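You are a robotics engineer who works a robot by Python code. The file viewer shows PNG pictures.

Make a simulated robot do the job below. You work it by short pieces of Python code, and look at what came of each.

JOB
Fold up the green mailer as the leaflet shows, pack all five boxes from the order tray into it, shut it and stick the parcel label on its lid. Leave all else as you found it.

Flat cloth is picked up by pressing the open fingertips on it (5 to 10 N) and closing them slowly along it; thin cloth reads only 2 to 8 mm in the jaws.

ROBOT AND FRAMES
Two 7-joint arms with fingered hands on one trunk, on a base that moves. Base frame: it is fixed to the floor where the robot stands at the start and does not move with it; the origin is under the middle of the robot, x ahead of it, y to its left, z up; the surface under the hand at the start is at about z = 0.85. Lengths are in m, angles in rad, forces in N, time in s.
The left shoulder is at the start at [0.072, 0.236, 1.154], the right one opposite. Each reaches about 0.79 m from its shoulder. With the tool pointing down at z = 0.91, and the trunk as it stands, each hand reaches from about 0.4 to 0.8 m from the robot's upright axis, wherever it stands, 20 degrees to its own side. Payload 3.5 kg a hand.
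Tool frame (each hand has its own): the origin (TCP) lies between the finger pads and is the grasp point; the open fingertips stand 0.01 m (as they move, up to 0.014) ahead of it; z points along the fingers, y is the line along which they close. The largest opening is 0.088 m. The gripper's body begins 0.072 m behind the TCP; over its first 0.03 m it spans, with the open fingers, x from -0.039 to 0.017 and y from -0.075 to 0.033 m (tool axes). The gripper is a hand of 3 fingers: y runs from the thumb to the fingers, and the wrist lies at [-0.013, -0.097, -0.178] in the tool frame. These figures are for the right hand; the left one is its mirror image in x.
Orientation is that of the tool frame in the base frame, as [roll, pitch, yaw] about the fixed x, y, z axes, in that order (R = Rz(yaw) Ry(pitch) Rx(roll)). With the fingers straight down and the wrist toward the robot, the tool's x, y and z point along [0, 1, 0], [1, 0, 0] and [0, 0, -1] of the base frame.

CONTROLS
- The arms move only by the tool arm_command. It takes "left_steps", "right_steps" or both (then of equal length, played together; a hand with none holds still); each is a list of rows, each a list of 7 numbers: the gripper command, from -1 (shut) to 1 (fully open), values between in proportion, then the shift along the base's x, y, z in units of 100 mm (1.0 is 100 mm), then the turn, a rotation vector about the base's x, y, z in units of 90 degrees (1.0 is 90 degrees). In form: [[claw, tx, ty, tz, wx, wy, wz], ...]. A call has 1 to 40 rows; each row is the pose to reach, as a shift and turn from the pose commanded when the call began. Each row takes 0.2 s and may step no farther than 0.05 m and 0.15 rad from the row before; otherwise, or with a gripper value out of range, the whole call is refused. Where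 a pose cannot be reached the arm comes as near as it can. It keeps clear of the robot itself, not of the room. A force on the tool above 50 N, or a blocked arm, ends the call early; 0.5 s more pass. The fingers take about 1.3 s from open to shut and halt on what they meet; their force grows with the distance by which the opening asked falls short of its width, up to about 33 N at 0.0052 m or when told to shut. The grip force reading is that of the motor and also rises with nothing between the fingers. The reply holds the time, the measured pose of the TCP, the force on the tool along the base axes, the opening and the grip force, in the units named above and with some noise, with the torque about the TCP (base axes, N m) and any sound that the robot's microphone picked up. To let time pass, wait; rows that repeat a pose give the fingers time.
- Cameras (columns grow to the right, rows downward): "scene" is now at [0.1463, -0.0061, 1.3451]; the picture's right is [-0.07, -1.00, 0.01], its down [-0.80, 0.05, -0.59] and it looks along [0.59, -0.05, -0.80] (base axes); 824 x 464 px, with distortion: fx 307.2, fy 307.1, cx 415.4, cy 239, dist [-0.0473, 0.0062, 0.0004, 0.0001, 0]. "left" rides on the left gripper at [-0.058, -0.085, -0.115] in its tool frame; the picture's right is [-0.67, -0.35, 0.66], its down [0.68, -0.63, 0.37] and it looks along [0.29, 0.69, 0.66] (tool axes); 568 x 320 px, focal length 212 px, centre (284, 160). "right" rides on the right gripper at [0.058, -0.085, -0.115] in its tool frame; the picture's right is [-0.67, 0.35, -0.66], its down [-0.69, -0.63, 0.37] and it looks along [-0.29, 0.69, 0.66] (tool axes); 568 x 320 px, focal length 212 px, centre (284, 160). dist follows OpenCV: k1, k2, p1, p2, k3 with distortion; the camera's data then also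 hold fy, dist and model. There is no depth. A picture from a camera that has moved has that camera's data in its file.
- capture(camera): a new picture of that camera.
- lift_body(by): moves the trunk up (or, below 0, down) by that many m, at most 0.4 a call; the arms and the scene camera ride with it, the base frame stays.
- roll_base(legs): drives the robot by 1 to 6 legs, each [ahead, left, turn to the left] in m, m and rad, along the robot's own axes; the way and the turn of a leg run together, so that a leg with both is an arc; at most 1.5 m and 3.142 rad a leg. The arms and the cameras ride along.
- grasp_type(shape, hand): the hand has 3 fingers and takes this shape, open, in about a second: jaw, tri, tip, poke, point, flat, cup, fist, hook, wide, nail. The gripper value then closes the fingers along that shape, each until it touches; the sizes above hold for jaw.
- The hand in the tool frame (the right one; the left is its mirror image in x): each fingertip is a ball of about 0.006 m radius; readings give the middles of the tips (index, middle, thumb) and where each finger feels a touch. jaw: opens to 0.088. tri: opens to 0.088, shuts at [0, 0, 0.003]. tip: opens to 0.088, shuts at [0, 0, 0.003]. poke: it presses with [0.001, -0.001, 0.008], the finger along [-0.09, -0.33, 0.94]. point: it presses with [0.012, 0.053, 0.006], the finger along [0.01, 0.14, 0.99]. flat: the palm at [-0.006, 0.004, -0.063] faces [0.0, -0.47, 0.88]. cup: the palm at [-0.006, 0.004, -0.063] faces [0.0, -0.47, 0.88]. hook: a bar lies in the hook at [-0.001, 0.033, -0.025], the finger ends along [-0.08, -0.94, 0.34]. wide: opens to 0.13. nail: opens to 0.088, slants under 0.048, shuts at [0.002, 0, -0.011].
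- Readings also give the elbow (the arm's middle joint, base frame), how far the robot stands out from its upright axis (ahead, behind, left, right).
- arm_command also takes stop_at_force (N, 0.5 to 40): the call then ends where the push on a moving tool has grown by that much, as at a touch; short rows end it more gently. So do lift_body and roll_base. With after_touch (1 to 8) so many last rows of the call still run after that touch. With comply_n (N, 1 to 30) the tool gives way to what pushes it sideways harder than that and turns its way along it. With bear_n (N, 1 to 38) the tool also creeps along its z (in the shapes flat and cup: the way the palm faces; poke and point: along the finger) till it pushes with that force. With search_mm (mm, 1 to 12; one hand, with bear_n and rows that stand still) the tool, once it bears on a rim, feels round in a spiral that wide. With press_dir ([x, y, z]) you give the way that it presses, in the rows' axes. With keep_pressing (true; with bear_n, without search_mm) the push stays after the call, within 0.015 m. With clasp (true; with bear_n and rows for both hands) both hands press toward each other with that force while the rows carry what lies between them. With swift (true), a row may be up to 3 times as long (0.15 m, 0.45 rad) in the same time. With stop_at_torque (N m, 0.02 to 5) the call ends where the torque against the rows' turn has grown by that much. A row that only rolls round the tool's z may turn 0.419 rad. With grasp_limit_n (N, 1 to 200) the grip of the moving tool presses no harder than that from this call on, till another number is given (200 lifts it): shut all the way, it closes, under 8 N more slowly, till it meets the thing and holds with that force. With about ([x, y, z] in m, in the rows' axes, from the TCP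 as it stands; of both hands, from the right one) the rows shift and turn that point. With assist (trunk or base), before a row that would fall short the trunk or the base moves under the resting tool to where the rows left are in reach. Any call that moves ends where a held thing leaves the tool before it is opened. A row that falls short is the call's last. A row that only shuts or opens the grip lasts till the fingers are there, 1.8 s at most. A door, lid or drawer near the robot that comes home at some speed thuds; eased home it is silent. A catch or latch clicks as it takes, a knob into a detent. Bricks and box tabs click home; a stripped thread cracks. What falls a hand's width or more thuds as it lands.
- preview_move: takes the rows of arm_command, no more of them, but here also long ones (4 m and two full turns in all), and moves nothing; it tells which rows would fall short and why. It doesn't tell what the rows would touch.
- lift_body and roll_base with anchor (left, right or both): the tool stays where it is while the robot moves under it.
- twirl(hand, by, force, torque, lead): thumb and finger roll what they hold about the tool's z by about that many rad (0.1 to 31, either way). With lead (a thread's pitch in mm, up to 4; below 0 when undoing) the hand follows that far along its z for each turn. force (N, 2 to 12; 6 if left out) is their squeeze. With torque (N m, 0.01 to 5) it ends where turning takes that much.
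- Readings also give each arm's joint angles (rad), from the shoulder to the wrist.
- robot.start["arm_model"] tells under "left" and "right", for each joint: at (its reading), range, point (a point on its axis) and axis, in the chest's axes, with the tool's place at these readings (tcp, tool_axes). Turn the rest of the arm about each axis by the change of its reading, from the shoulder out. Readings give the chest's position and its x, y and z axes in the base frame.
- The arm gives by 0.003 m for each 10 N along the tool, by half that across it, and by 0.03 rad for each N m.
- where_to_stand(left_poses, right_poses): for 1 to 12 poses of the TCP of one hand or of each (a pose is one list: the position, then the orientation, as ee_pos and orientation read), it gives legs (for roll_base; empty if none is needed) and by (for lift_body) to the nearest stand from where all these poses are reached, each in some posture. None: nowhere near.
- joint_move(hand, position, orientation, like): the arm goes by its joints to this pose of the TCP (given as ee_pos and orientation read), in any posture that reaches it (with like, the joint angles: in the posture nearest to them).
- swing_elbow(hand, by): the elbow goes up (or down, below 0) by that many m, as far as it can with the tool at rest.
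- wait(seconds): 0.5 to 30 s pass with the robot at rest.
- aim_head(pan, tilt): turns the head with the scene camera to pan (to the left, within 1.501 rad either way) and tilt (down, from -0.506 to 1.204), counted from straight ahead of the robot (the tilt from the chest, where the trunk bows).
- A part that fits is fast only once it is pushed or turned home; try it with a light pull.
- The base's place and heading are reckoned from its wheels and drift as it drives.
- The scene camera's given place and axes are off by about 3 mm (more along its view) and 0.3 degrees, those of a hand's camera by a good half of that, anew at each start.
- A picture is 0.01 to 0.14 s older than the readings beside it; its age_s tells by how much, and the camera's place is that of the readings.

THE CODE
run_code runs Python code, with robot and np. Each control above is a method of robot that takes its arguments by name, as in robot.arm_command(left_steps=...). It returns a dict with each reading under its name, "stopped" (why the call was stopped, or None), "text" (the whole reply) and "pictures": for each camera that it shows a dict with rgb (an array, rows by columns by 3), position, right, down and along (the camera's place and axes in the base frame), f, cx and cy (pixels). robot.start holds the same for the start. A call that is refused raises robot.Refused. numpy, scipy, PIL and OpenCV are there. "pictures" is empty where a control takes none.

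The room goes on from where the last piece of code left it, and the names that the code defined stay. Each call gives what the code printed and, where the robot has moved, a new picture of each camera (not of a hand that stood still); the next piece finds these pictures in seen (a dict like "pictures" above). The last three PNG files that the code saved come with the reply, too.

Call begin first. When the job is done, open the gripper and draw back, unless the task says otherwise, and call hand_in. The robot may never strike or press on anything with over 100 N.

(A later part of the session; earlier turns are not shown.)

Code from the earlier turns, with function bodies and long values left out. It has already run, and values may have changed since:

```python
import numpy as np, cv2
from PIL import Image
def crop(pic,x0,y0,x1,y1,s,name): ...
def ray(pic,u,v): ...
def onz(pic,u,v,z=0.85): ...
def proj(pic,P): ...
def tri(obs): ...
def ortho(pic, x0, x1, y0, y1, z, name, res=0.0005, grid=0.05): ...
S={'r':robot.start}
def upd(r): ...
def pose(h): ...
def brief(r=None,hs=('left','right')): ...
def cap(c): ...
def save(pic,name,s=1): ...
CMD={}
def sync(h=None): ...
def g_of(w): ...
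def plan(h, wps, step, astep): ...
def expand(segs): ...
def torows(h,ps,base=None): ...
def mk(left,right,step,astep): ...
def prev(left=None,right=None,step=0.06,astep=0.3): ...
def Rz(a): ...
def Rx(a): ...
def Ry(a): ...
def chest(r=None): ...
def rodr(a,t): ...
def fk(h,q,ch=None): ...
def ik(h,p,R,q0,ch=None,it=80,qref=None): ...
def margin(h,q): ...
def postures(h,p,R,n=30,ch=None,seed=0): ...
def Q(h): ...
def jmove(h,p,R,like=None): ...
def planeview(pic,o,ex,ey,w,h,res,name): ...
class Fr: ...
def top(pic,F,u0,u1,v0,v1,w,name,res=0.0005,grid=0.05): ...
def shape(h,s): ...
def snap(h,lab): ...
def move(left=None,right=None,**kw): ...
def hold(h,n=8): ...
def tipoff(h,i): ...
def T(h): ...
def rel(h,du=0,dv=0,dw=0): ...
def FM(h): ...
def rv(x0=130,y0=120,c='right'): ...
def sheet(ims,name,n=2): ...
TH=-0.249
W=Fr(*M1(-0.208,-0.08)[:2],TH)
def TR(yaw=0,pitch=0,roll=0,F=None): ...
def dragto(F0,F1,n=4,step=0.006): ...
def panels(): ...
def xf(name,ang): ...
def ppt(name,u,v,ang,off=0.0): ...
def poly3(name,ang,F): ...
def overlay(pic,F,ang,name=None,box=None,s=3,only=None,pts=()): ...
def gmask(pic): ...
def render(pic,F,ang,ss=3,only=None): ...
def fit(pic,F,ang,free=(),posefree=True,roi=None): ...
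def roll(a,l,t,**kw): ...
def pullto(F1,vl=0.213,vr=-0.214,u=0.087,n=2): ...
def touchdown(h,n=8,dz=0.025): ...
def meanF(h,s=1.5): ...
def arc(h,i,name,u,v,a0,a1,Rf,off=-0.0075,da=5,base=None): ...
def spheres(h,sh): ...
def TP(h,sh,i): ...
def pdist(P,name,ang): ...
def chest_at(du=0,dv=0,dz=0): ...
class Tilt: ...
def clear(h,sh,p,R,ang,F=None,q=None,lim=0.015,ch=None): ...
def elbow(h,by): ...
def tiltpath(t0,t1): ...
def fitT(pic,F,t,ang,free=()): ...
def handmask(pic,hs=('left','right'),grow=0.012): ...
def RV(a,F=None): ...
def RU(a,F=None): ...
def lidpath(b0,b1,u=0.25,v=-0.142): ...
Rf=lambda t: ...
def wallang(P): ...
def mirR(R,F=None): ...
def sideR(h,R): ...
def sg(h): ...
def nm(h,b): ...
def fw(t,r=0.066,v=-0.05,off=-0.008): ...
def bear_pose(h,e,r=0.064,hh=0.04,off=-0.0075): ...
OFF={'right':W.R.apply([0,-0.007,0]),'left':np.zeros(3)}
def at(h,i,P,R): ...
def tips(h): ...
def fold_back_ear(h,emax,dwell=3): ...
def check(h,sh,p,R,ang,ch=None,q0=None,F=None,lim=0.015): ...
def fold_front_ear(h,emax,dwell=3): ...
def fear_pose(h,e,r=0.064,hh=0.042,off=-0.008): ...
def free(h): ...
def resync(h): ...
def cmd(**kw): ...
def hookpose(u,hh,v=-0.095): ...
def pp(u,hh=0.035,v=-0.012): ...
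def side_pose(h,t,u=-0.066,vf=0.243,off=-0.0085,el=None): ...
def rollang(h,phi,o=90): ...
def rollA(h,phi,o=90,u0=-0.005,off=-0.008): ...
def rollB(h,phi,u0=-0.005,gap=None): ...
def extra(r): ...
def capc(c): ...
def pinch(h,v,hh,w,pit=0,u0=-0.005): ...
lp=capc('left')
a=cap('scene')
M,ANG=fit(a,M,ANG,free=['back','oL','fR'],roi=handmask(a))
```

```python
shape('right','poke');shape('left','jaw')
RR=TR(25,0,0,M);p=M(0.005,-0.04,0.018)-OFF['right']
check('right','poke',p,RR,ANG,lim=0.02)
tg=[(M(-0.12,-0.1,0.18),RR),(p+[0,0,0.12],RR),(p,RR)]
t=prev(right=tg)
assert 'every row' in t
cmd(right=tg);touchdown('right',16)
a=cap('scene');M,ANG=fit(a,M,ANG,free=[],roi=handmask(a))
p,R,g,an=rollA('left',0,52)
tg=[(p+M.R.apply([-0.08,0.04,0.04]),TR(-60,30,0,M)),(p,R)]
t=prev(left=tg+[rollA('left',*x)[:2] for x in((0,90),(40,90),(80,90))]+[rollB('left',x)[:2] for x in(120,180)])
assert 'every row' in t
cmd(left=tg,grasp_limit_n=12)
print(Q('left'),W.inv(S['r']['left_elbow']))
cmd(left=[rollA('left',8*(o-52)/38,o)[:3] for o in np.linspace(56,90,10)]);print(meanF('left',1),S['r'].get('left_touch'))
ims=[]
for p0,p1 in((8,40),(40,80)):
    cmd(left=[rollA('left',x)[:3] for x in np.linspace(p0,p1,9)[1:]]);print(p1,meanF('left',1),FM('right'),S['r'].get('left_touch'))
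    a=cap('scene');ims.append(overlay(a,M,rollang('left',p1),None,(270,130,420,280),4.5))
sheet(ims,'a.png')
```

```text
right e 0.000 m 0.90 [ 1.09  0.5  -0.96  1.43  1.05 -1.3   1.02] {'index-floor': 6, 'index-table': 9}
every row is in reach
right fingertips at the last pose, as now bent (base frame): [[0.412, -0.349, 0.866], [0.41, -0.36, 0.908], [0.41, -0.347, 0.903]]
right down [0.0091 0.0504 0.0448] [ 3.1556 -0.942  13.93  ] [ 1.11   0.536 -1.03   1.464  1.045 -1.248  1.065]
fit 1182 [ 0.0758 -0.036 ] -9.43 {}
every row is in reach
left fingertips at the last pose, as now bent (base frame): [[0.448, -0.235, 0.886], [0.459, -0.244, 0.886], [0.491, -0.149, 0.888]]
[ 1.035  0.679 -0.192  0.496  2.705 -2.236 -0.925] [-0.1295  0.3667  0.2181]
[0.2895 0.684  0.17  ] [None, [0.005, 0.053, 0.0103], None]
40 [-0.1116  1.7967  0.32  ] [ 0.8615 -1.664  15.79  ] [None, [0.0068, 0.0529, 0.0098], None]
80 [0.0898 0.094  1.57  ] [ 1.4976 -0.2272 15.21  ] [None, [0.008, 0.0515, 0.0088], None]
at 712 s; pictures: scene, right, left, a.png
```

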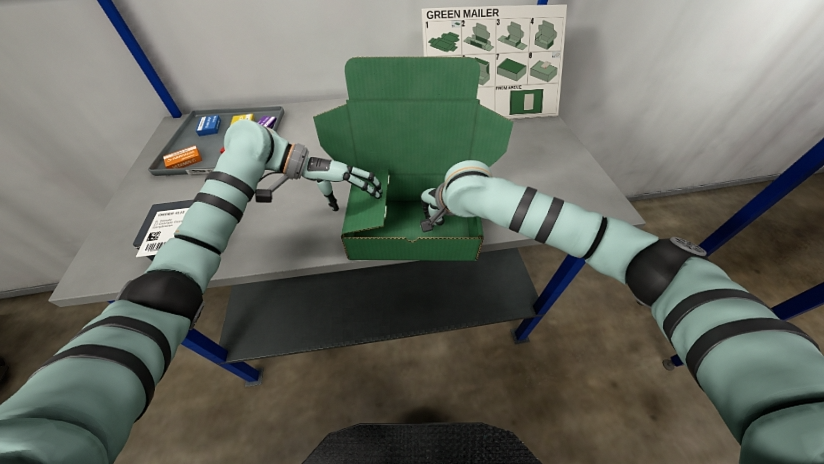

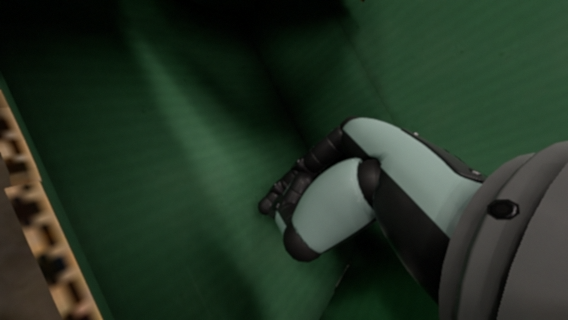

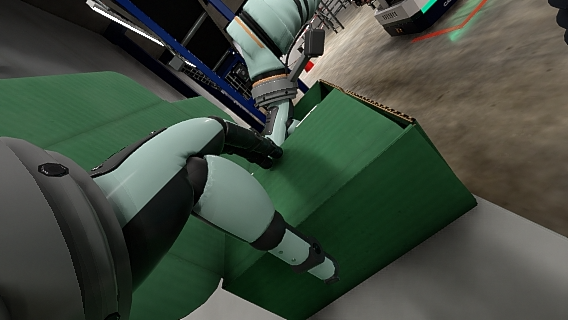

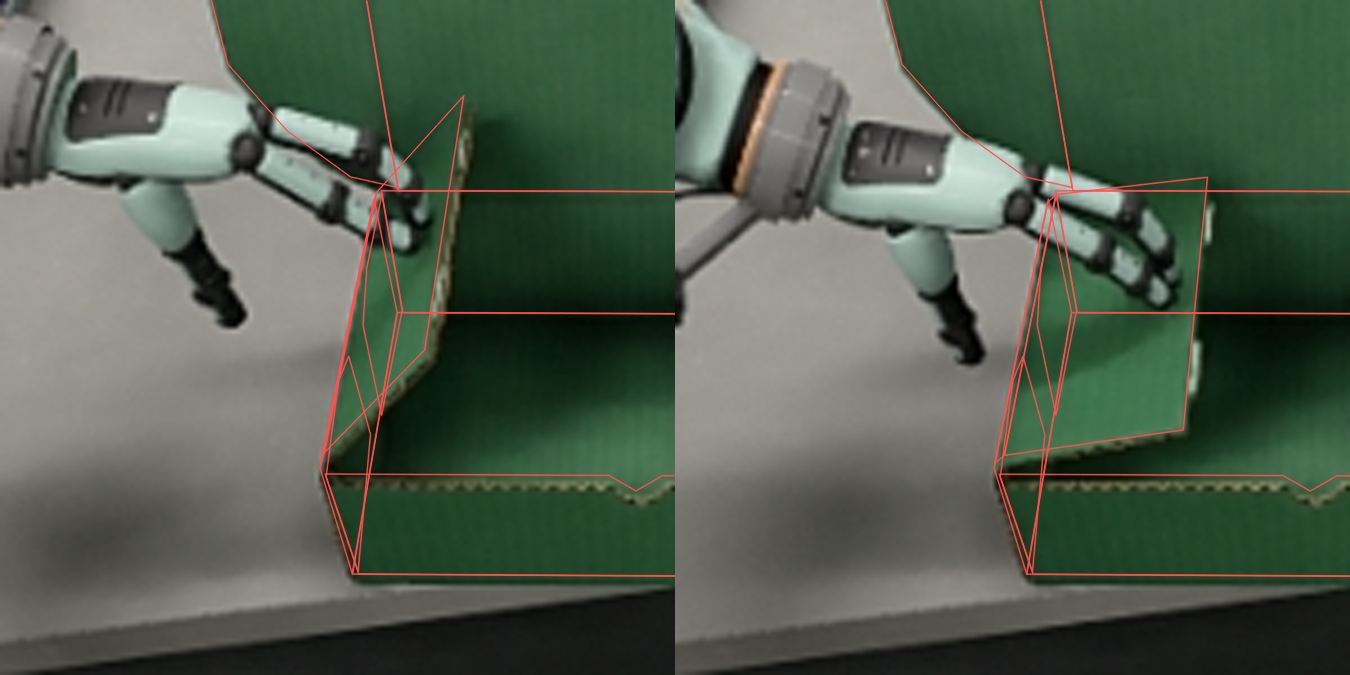

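```python
p,R,g,an=rollB('left',82,gap=0.143);p0,R0,g0,_=rollA('left',80)
cmd(left=[(p0+(p-p0)*s,R,g0+(g-g0)*s) for s in(0.25,0.5,0.75,1.0)]+[(None,None,None,2)]);print(meanF('left',1),S['r']['left_width'],S['r'].get('left_touch'))
ims=[]
for ps in((90,98,105),(112,118,124,130),(137,144,150)):
    cmd(left=[rollB('left',x,gap=0.143)[:3]+(2,) for x in ps]);f=meanF('left',1);print(ps[-1],f,S['r']['left_width'],S['r']['left_gripper_force'],S['r'].get('left_touch'),T('left')[[0,2]].ravel())
    a=cap('scene');ims.append(overlay(a,M,rollang('left',ps[-1]),None,(290,140,420,280),3.7))
    if np.linalg.norm(f)>8: break
sheet(ims,'a.png',3)
```

```text
[-0.1161  1.2596  1.18  ] 0.0606 [[-0.0071, 0.0347, 0.0089], None, [0.0, -0.0329, 0.005]]
105 [-0.3401  0.0036  1.37  ] 0.0653 0.1 [None, [0.0087, 0.0397, 0.0099], None] [-0.0115  0.0655  0.078  -0.0063  0.1422  0.0586]
130 [ 0.5277 -0.7294  1.45  ] 0.0477 0.7 [[-0.0046, 0.0268, 0.0076], [0.0108, 0.0283, 0.0086], [0.0005, -0.0235, 0.0028]] [-0.0112  0.0794  0.0533 -0.0067  0.1392  0.0473]
150 [ 0.2151 -0.266   1.84  ] 0.0359 0.8 [[-0.0051, 0.0214, 0.0061], [0.0092, 0.0208, 0.0065], [-0.0003, -0.0169, 0.0023]] [-0.0106  0.091   0.0412 -0.0064  0.1387  0.0393]
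at 723 s; pictures: scene, left, a.png
```

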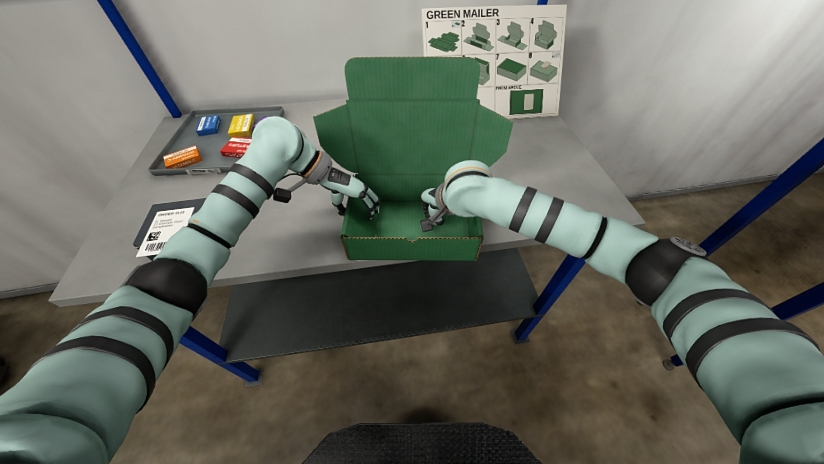

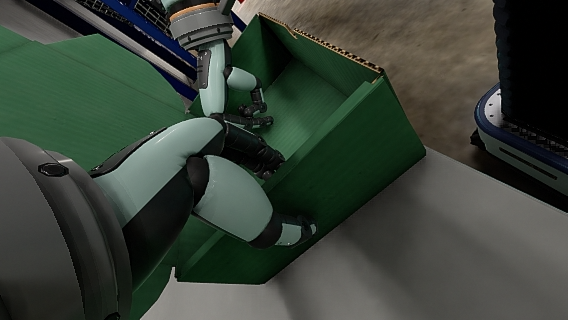

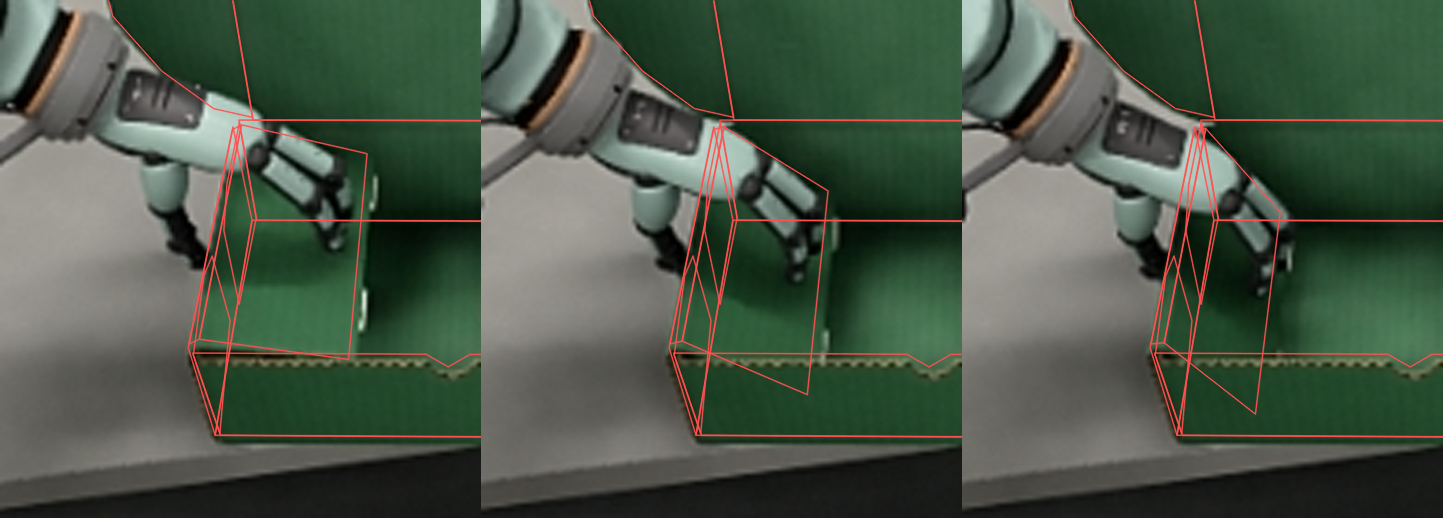

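```python
r=cmd(left=[pinch('left',0.116,0.026,0.038,-6)+(4,)]);print(meanF('left',1),S['r']['left_width'],T('left')[[0,2]].ravel(),S['r'].get('left_touch'))
done=False
for v,hh,w,lim in((0.120,0.0255,0.028,20),(0.1225,0.026,0.021,20),(0.125,0.0265,0.014,20),(0.127,0.027,None,20),(0.128,0.027,None,24),(0.128,0.027,None,28)):
    r=cmd(left=[pinch('left',v,hh,w,-6)+(2,),(None,None,None,4)],grasp_limit_n=lim);print(w,lim,FM('left'),S['r']['left_width'],S['r']['left_gripper_force'],T('left')[[0,2]].ravel())
    if 'click' in r['text'].lower(): done=True;break
print(done,extra(r))
```

```text
[-0.5795  0.4992  2.39  ] 0.0381 [-0.0112  0.0862  0.0231 -0.0061  0.1377  0.0296] [[-0.0044, 0.0223, 0.0061], [0.0089, 0.0222, 0.0064], [-0.0019, -0.0239, -0.0472]]
0.028 20 [-1.3207  3.4065  2.66  ] 0.0284 5.6 [-0.0118  0.0964  0.0244 -0.0068  0.1368  0.0295]
0.021 20 [-1.3514  0.0184  0.25  ] 0.0236 18.0 [-0.0121  0.1018  0.0239 -0.0055  0.1351  0.0288]
0.014 20 [-0.9152 -0.7512 -0.37  ] 0.0206 20.4 [-0.0109  0.1064  0.0245 -0.0055  0.1365  0.0291]
None 20 [ 0.2208 -1.6723 -3.41  ] 0.0169 20.2 [-0.0127  0.1093  0.025  -0.0079  0.1356  0.0288]
None 24 [-0.2662  1.7507 -2.52  ] 0.0101 23.8 [-0.012   0.1169  0.0287 -0.0062  0.1328  0.0309]
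None 28 [ 0.3504  1.3661 -0.28  ] 0.0095 27.8 [-0.0109  0.1183  0.0301 -0.0061  0.1337  0.0321]
False ['left_mean force: [0.87, 1.11, -0.28]', 'left_touch: [[-0.0038, 0.0066, 0.0022], [0.0089, 0.0057, 0.0022], [0.0012, -0.0043, 0.0016]]', 'right_mean force: [0.74, -1.47, 16.36]', 'right_still pressing with: 16', 'right_touch: [[0.0063, -0.01, 0.0042], -, -]']
at 735 s; pictures: scene, left
```

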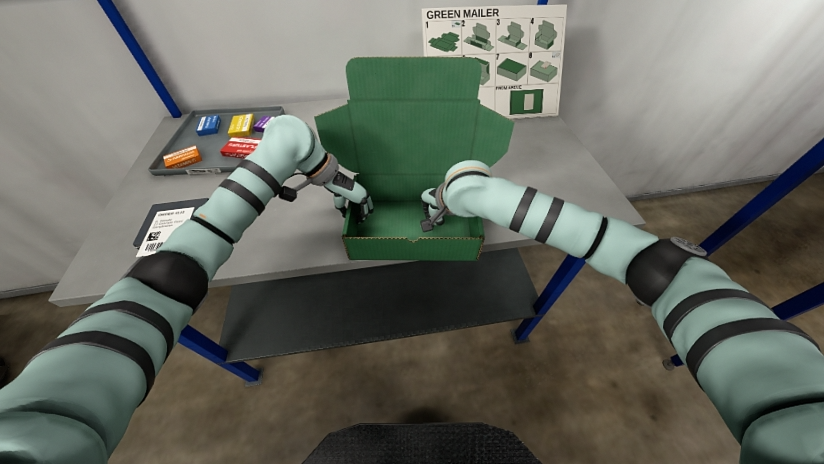

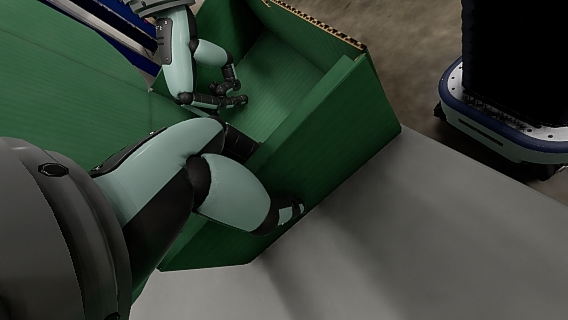

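```python
print(S['r']['text'][-600:])
for lim in(18,10,5,2):
    r=cmd(left=[(None,None,-1,5)],grasp_limit_n=lim);print(lim,FM('left'),S['r']['left_width'],S['r']['left_gripper_force'],T('left')[[0,2]].ravel())
crop(capc('right'),0,0,568,200,2.5,'a.png')
```

```text
, -0.0091, -0.0035], [-0.0077, -0.0028, -0.0394], [0.0056, -0.0017, -0.034]]
right_touch: [[0.0063, -0.01, 0.0042], -, -]
right_joint angles: [1.105, 0.531, -1.033, 1.456, 1.044, -1.243, 1.061]
right_elbow: [0.0681, -0.5168, 1.0452]
left joints allow a turn about the tool's z of: [0.698, -3.316]
trunk travel left (down, up): [-0.25, 0.205]
robot x, y, heading: [-0.1045, -0.0946, -0.403]
stands out: [0.637, 0.261, 0.403, 0.386]
chest position: [-0.0973, -0.0997, 1.1735]
chest axes: [[0.9127, -0.3924, -0.1137], [0.3949, 0.9187, -0.0005], [0.1047, -0.0445, 0.9935]]
head pan, tilt: [-0.002, 0.798]
18 [-0.2072  0.8701  0.06  ] 0.0084 17.7 [-0.0109  0.1178  0.0285 -0.0061  0.1349  0.0315]
10 [0.2072 0.0255 0.    ] 0.0099 10.1 [-0.0123  0.1175  0.0284 -0.006   0.1349  0.0316]
  !! heard: click, click
5 [-0.2019  0.2609  0.02  ] 0.0088 4.9 [-0.0119  0.1159  0.0271 -0.0063  0.1337  0.0303]
2 [0.1293 0.0786 0.24  ] 0.0084 2.8 [-0.0114  0.1144  0.0277 -0.0065  0.1341  0.0309]
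at 740 s; pictures: scene, a.png
```

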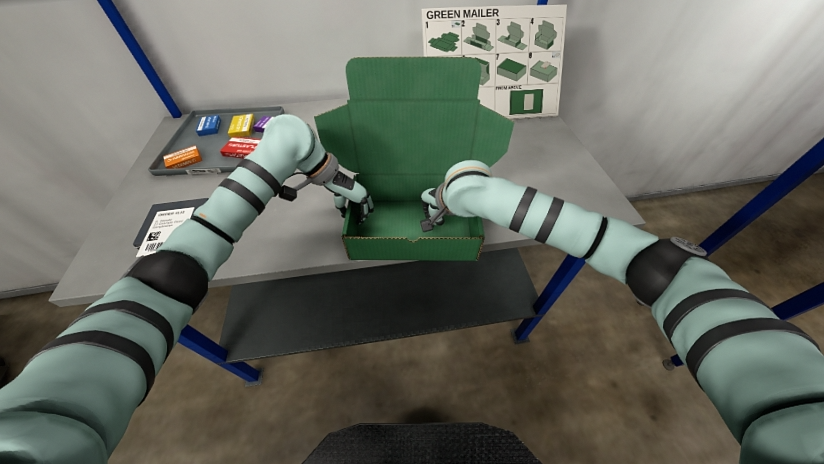

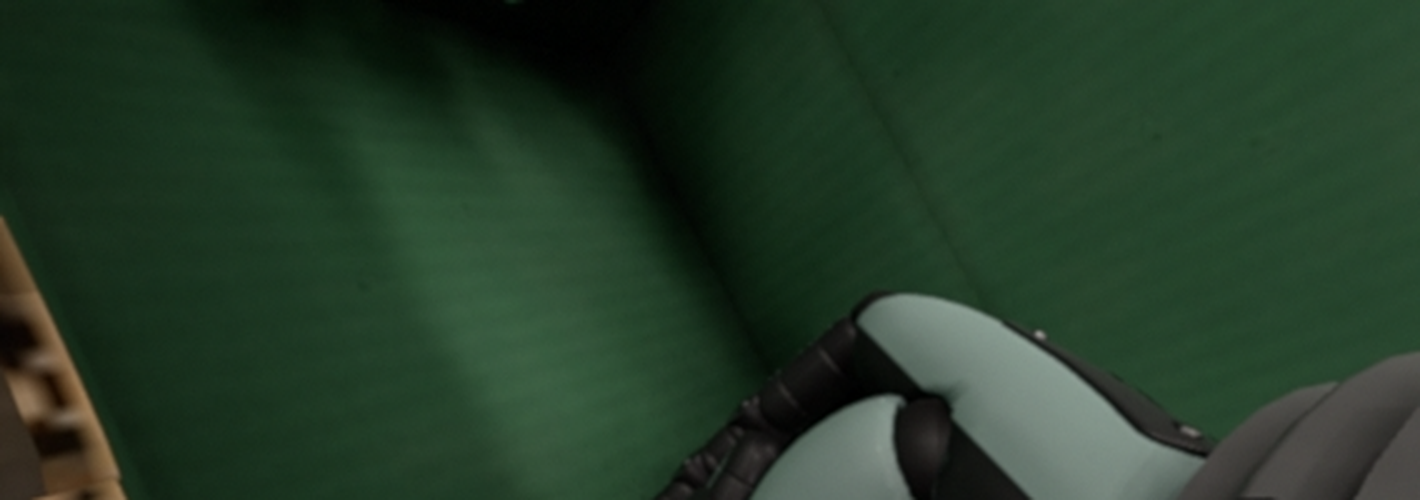

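```python
cmd(left=[(None,None,g_of(0.04),5)],grasp_limit_n=12)
cmd(left=[(rel('left',0,0,0.07),None),(rel('left',-0.05,0.06,0.14),None)])
cmd(right=[(rel('right',0,0,0.03),None),(M(-0.02,-0.04,0.14),None),(M(-0.15,-0.12,0.19),None),(M(-0.12,-0.3,0.2),TR(25,20,0,M))])
ANG.update(oL=90,sL=90,iL=90,beL=90,feL=90,front=87)
tg=[(M(0.0,0.10,0.125),TR(-65,-5,0,M),1)]
check('left','jaw',*tg[0][:2],ANG)
cmd(left=tg);lp=capc('left');save(lp,'a.png',2.4)
a=cap('scene');M,ANG=fit(a,M,ANG,free=['back','fR'],roi=handmask(a))
```

```text
!! heard: click, click
  resync right [ -2.5   2.6 -13. ]
left e 0.000 m 1.01 [ 1.12  0.61 -0.57  1.36  1.79 -1.71  0.1 ] {}
fit 1292 [ 0.0705 -0.0387] -9.11 {'back': np.float64(86.2), 'fR': np.float64(19.9)}
at 751 s; pictures: scene, right, left, a.png
```

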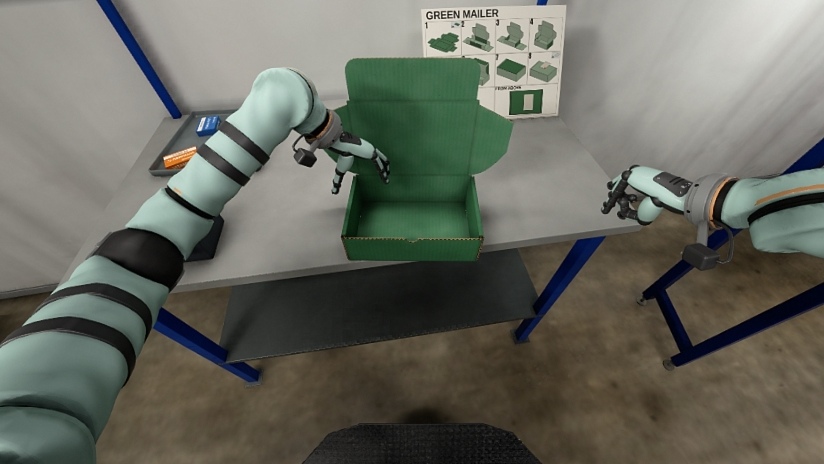

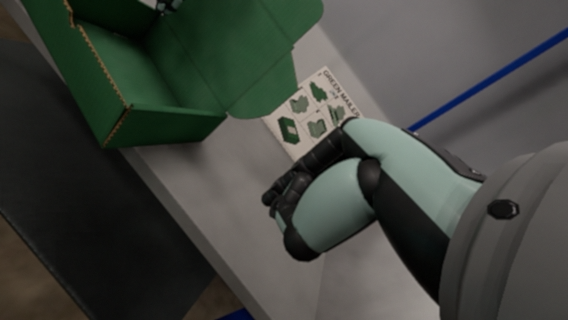

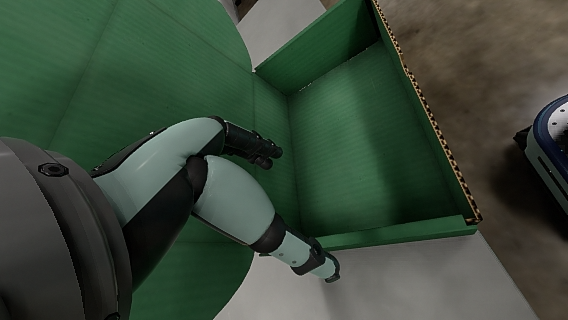

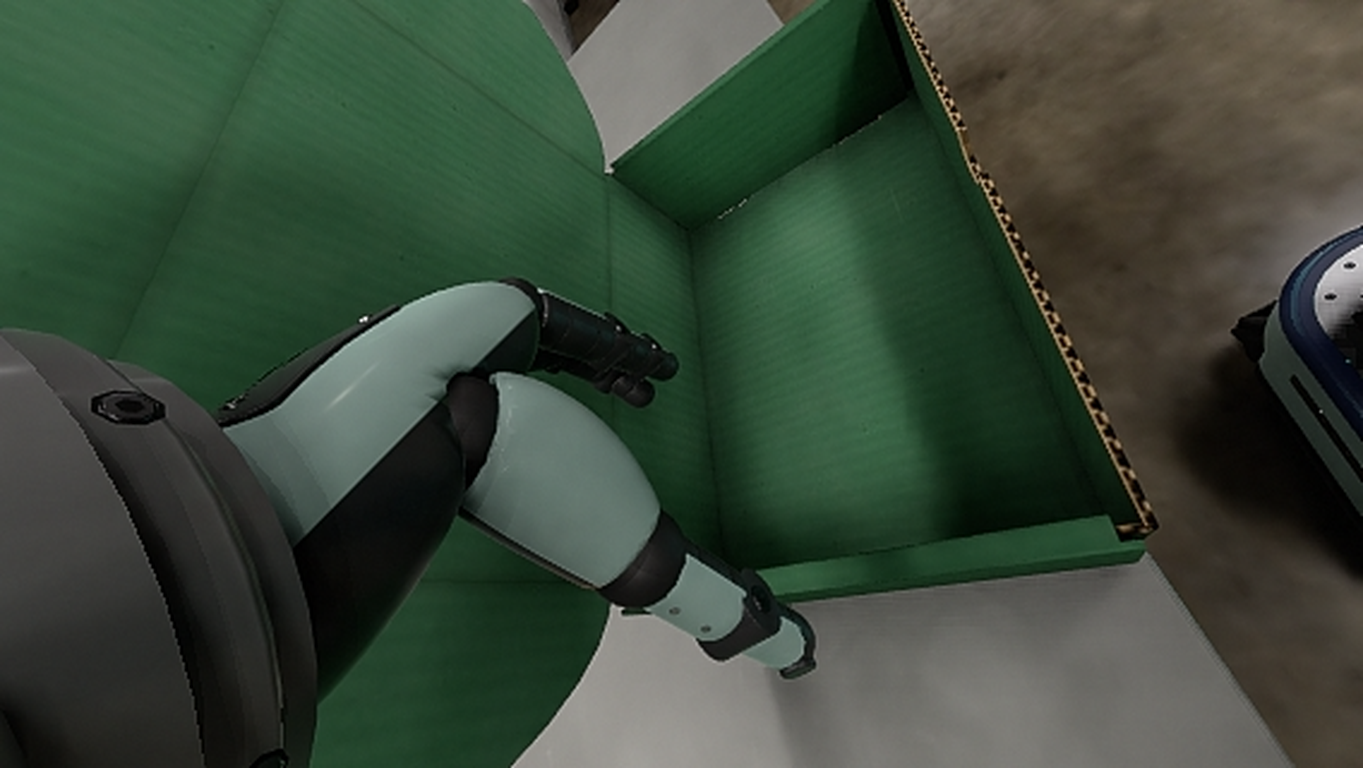

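```python
def basepose():
    x,y,th=S['r']['robot x, y, heading'];return Fr(x,y,th)
def drive(u,v,deg=0,**kw):
    B=basepose();d=B.inv(W(u,v));t=TH+np.radians(deg)-B.th
    legs=[[float(d[0]),float(d[1]),0.0]]
    if abs(t)>0.01: legs.append([0.0,0.0,float(t)])
    r=upd(robot.roll_base(legs=legs,**kw));sync();x,y,th=r['robot x, y, heading']
    print('base',W.inv([x,y,0])[:2],round(np.degrees(th-TH),1),r['stopped'],extra(r));return r
B=basepose()
cmd(left=[(M(-0.08,0.2,0.18),TR(-40,0,0,M)),(B(0.42,0.30,0.2),TR(-10,10,0,B))],right=[(B(0.38,-0.30,0.12),TR(10,5,0,B))])
print(Q('left'),Q('right'))
drive(-0.46,0.36,0)
drive(-0.36,0.36,0)
upd(robot.aim_head(pan=0.1,tilt=0.65))
a=cap('scene');top(a,W,0.25,0.7,0.28,0.72,0.025,'a.png',res=0.0004);
```

```text
[ 0.239  1.37   0.145  2.398  1.524 -1.508  1.162] [ 0.227  1.829 -0.344  2.503  1.058 -0.918  1.422]
base [-0.4544  0.3635] 0.1 None []
base [-0.362   0.3553] 0.2 None []
at 760 s; pictures: scene, right, left, a.png
```

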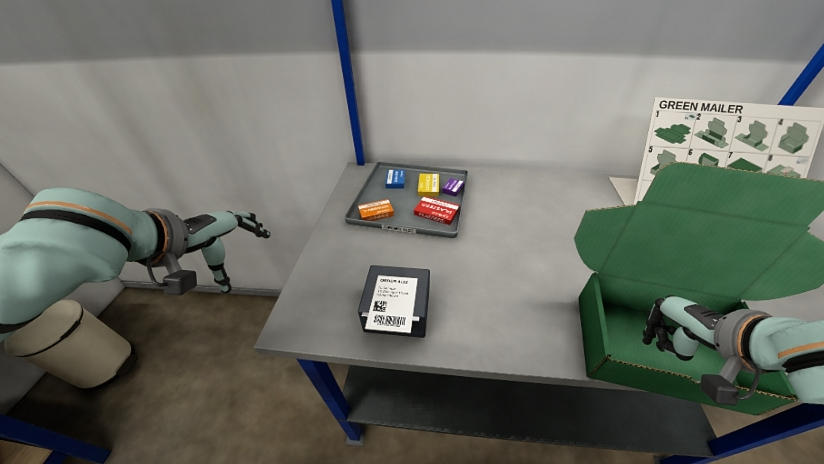

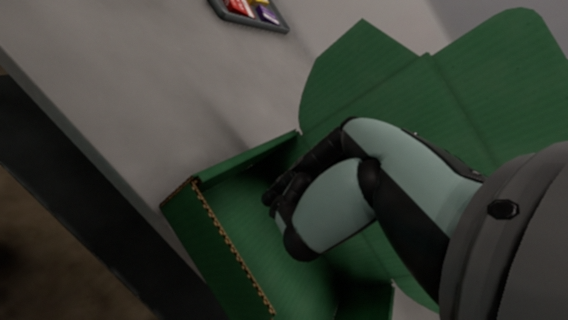

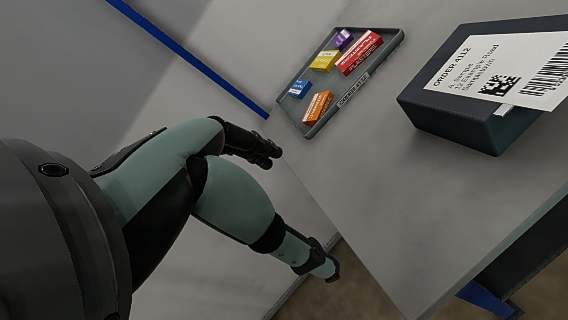

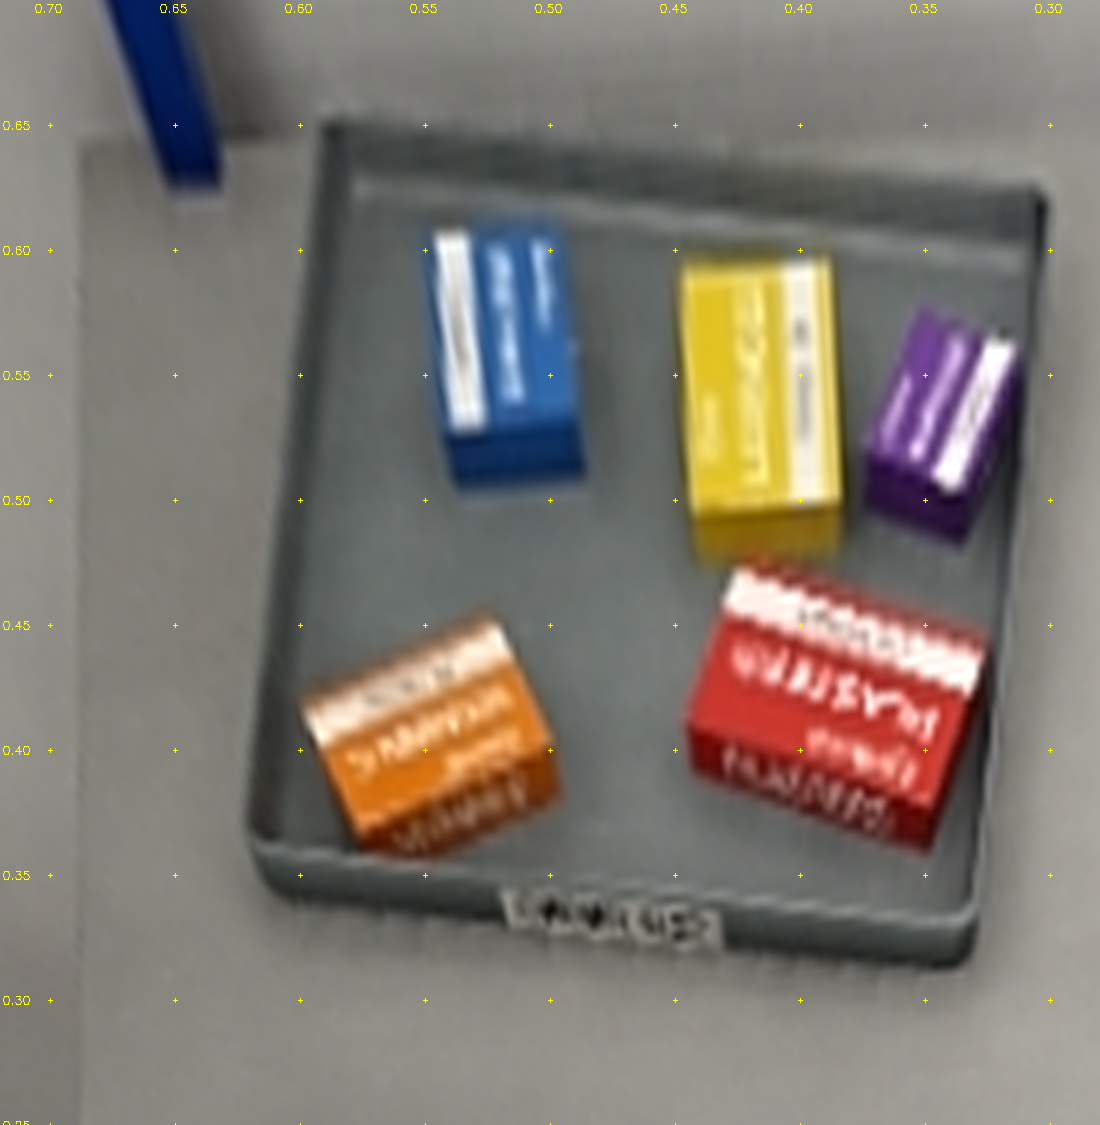

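```python
B=basepose()
cmd(right=[(rel('right',0,0,0.0)+[0,0,0.0]+B.R.apply([0.02,-0.05,0.04]),None)],left=[(B(0.30,0.48,0.2),TR(30,10,0,B))])
print(W.inv(pose('right')[0]),W.inv(pose('left')[0]))
drive(-0.36,0.34,-45)
drive(-0.335,0.34,-45)
upd(robot.aim_head(pan=0.55,tilt=0.7))
print(W.inv(pose('right')[0]),W.inv(pose('left')[0]),W.inv(fk('left',Q('left'))[2][1]),S['r']['stands out'])
```

```text
[0.0338 0.0111 0.1625] [-0.0613  0.8367  0.201 ]
base [-0.3631  0.3407] -44.8 None []
base [-0.3345  0.3445] -44.8 None []
[-0.2975 -0.1846  0.1623] [0.2184 0.4652 0.2006] [-0.1432  0.49    0.3225] [0.433, 0.259, 0.583, 0.566]
at 768 s; pictures: scene, right, left
```

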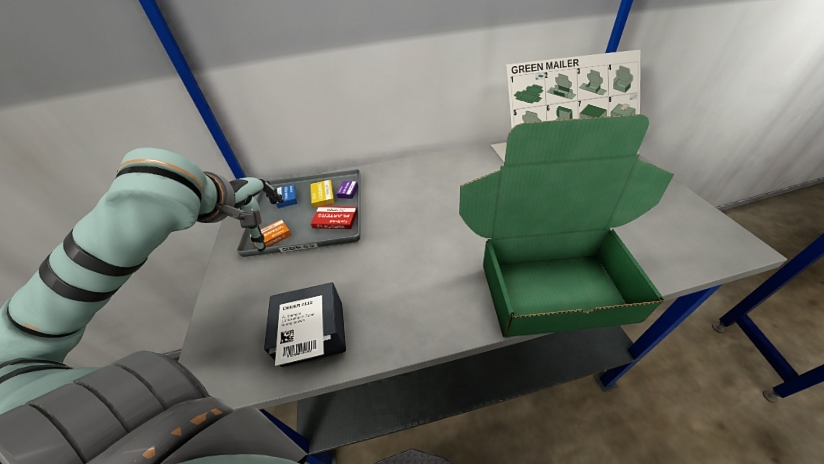

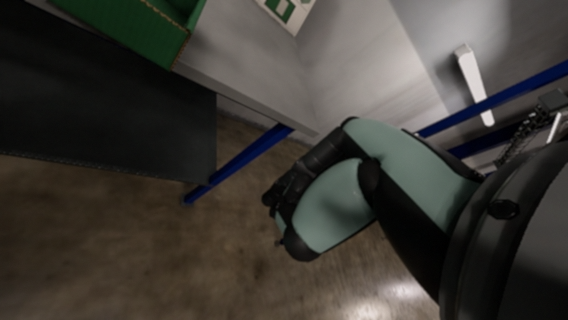

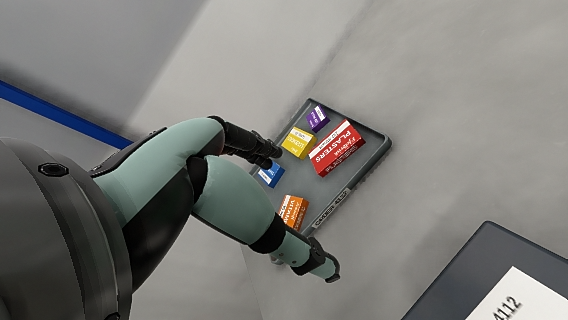

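```python
OFF['left']=np.zeros(3)
views=[]
for tg in([(W(0.40,0.55,0.14),TR(0,-8),1)],[(W(0.47,0.53,0.12),TR(-25,-12),1)]):
    t=prev(left=tg)
    if 'every row' in t:
        cmd(left=tg);upd(robot.wait(seconds=0.5));views.append(capc('left'))
print(Q('left'))
ims=[top(v,W,0.32,0.64,0.29,0.63,0.025,None,res=0.0005) for v in views]
sheet(ims,'a.png')
sheet([cv2.resize(v['rgb'][0:320,220:568],None,fx=2,fy=2,interpolation=cv2.INTER_CUBIC) for v in views],'b.png')
```

```text
every row is in reach
left fingertips at the last pose, as now bent (base frame): [[0.927, 0.154, 0.982], [0.931, 0.168, 0.981], [0.833, 0.184, 0.996]]
every row is in reach
left fingertips at the last pose, as now bent (base frame): [[0.978, 0.101, 0.959], [0.988, 0.111, 0.957], [0.907, 0.166, 0.98]]
[ 0.52   1.274  0.192  0.885  1.595 -1.682  0.283]
at 772 s; pictures: scene, left, a.png, b.png
```

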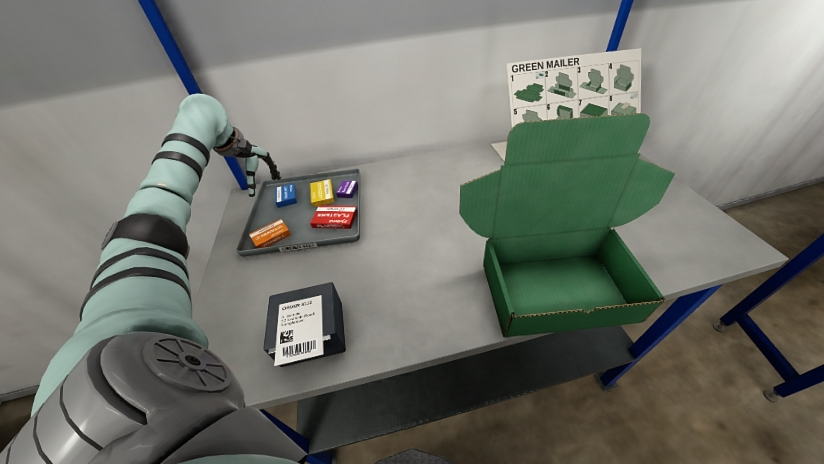

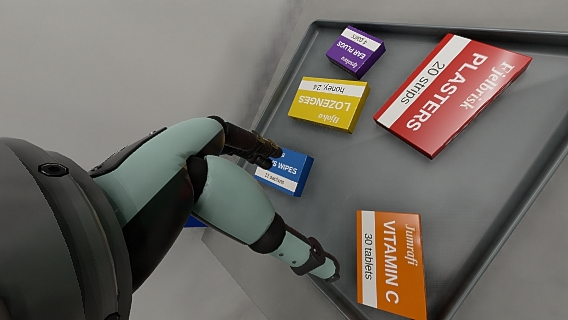

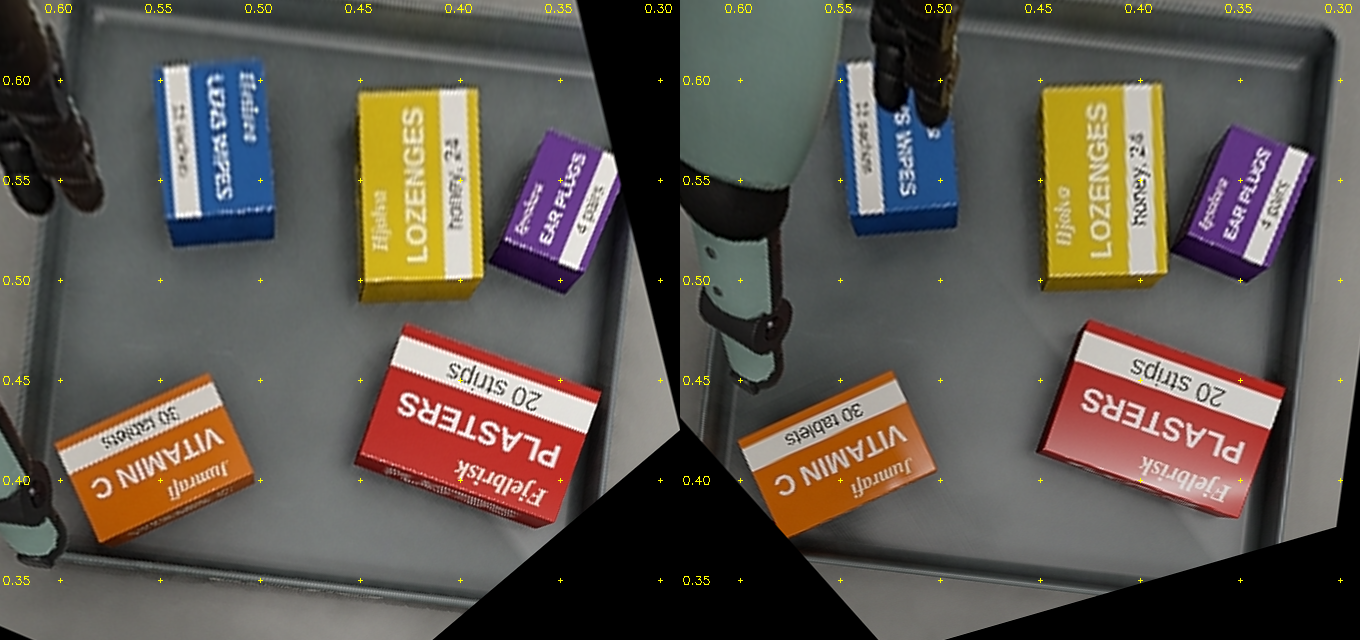

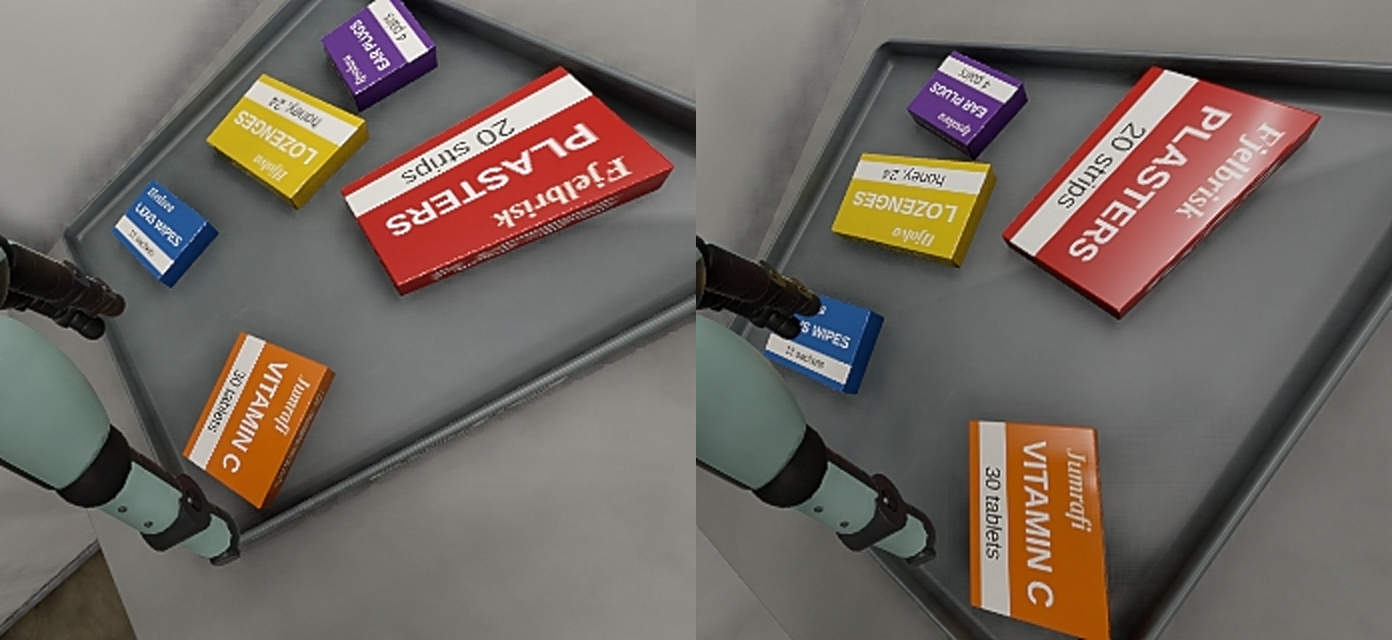

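```python
BOX={'red':(0.431,0.389,-18.7,0.067),'orange':(0.412,0.553,23.5,0.053),'yellow':(0.549,0.4185,1.5,0.095),'blue':(0.571,0.5225,4,0.076),'purple':(0.542,0.345,-20,0.062)}
def above(n,hh,w=None,pit=0):
    u,v,yaw,wd=BOX[n];R=TR(yaw,pit)
    return (W(u,v,hh)-R.apply([0.002,0,0.003]),R,g_of(min(0.088,wd+0.018)) if w is None else w)
tg=[above('red',0.10),above('red',0.05)]
t=prev(left=tg+[above('red',0.015)]);assert 'every row' in t
cmd(left=tg);upd(robot.wait(seconds=0.5));lp=capc('left')
def tipview(lp,name,box,hh=0.025):
    u,v=box[:2];im=top(lp,W,u-0.09,u+0.09,v-0.09,v+0.09,hh,None,res=0.0003,grid=0.03)
    for t in tips('left'):
        x=W.inv(t);cv2.circle(im,(int((v+0.09-x[1])/0.0003),int((u+0.09-x[0])/0.0003)),20,(255,0,255),2)
    if name: Image.fromarray(im).save(name)
    return im
tipview(lp,'a.png',BOX['red']);print(Q('left'),W.inv(S['r']['left_elbow']))
```

```text
every row is in reach
left fingertips at the last pose, as now bent (base frame): [[0.909, -0.025, 0.867], [0.918, -0.014, 0.866], [0.829, 0.033, 0.867]]
[ 0.332  1.061  0.082  1.445  1.175 -1.401  0.824] [0.1092 0.6007 0.1901]
at 775 s; pictures: scene, left, a.png
```

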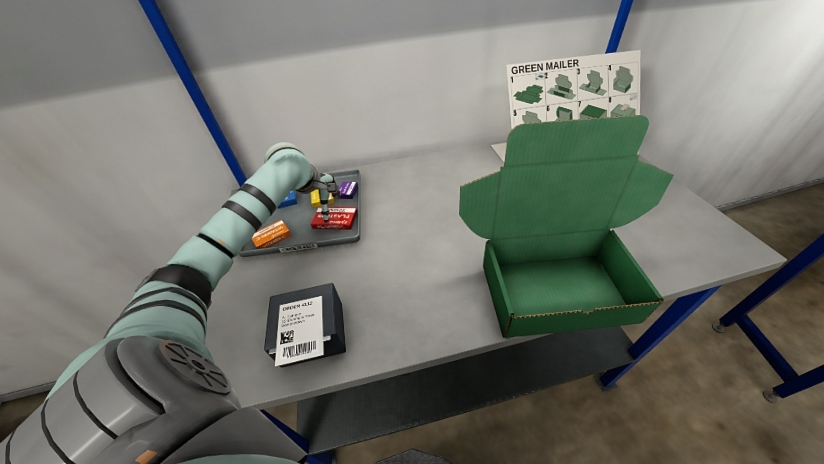

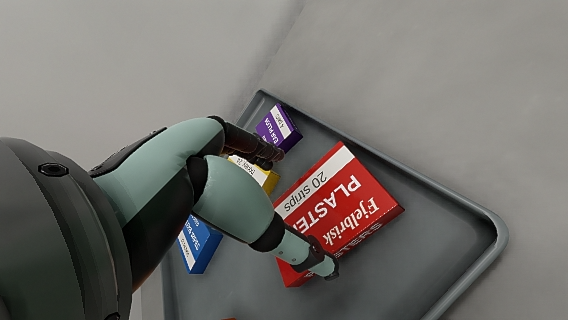

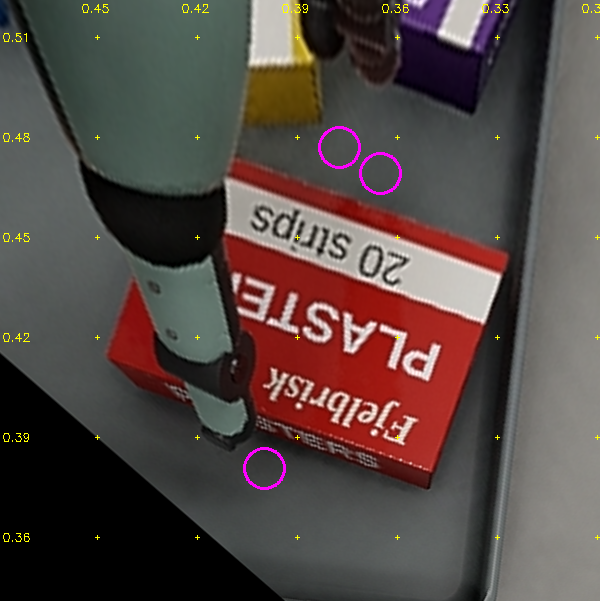

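```python
def grab(n,hh=0.015,lim=8):
    r=cmd(left=[above(n,hh)],step=0.005,stop_at_force=3)
    if r['stopped']: print('touch on the way down',W.inv(tips('left')[0]),FM('left'));return False
    r=cmd(left=[(None,None,-1,3)],grasp_limit_n=lim);print('grip',S['r']['left_width'],S['r']['left_gripper_force'],S['r'].get('left_touch'))
    cmd(left=[(CMD['left'][0]+[0,0,0.02],None)],step=0.005);cmd(left=[(CMD['left'][0]+[0,0,0.11],None)])
    print('lifted',S['r']['left_width'],meanF('left',1));return True
ok=grab('red')
a=cap('scene');M,ANG=fit(a,M,ANG,free=['back'],roi=handmask(a))
def placepose(u,v,hh,yaw=-90): 
    R=TR(yaw,0,0,M);return (M(u,v,hh)-R.apply([0.002,0,0.003]),R)
check('left','jaw',*placepose(0.015,-0.053,0.016),ANG,lim=0.02)
tg=[(W(0.2,0.33,0.17),TR(-50,0)),placepose(-0.02,0.14,0.15,-80),placepose(0.01,-0.05,0.125)]
t=prev(left=tg+[placepose(0.015,-0.053,0.016)])
if ok and 'every row' in t:
    cmd(left=tg);upd(robot.wait(seconds=0.5));lp=capc('left');overlay(lp,M,ANG,'a.png',None,2.2)
```

```text
grip 0.0736 7.9 [None, [0.0089, 0.0338, 0.0024], [-0.0002, -0.0363, 0.0008]]
lifted 0.0739 [ 0.0828 -0.0404  0.01  ]
fit 827 [ 0.0697 -0.0442] -8.92 {'back': np.float64(85.6)}
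left e 0.000 m 0.62 [ 1.11  0.22 -0.64  1.02  1.27 -1.27  0.08] {'index-floor': 8, 'middle-floor': 7, 'thumb-floor': 9, 'index-beR': 18, 'middle-beR': 13, 'middle-oR': 16, 'index-iR': 14, 'middle-iR': 9, 'index-table': 11, 'middle-table': 10, 'thumb-table': 12}
every row is in reach
left fingertips at the last pose, as now bent (base frame): [[0.39, -0.41, 0.864], [0.404, -0.414, 0.866], [0.426, -0.339, 0.866]]
at 789 s; pictures: scene, left, a.png
```

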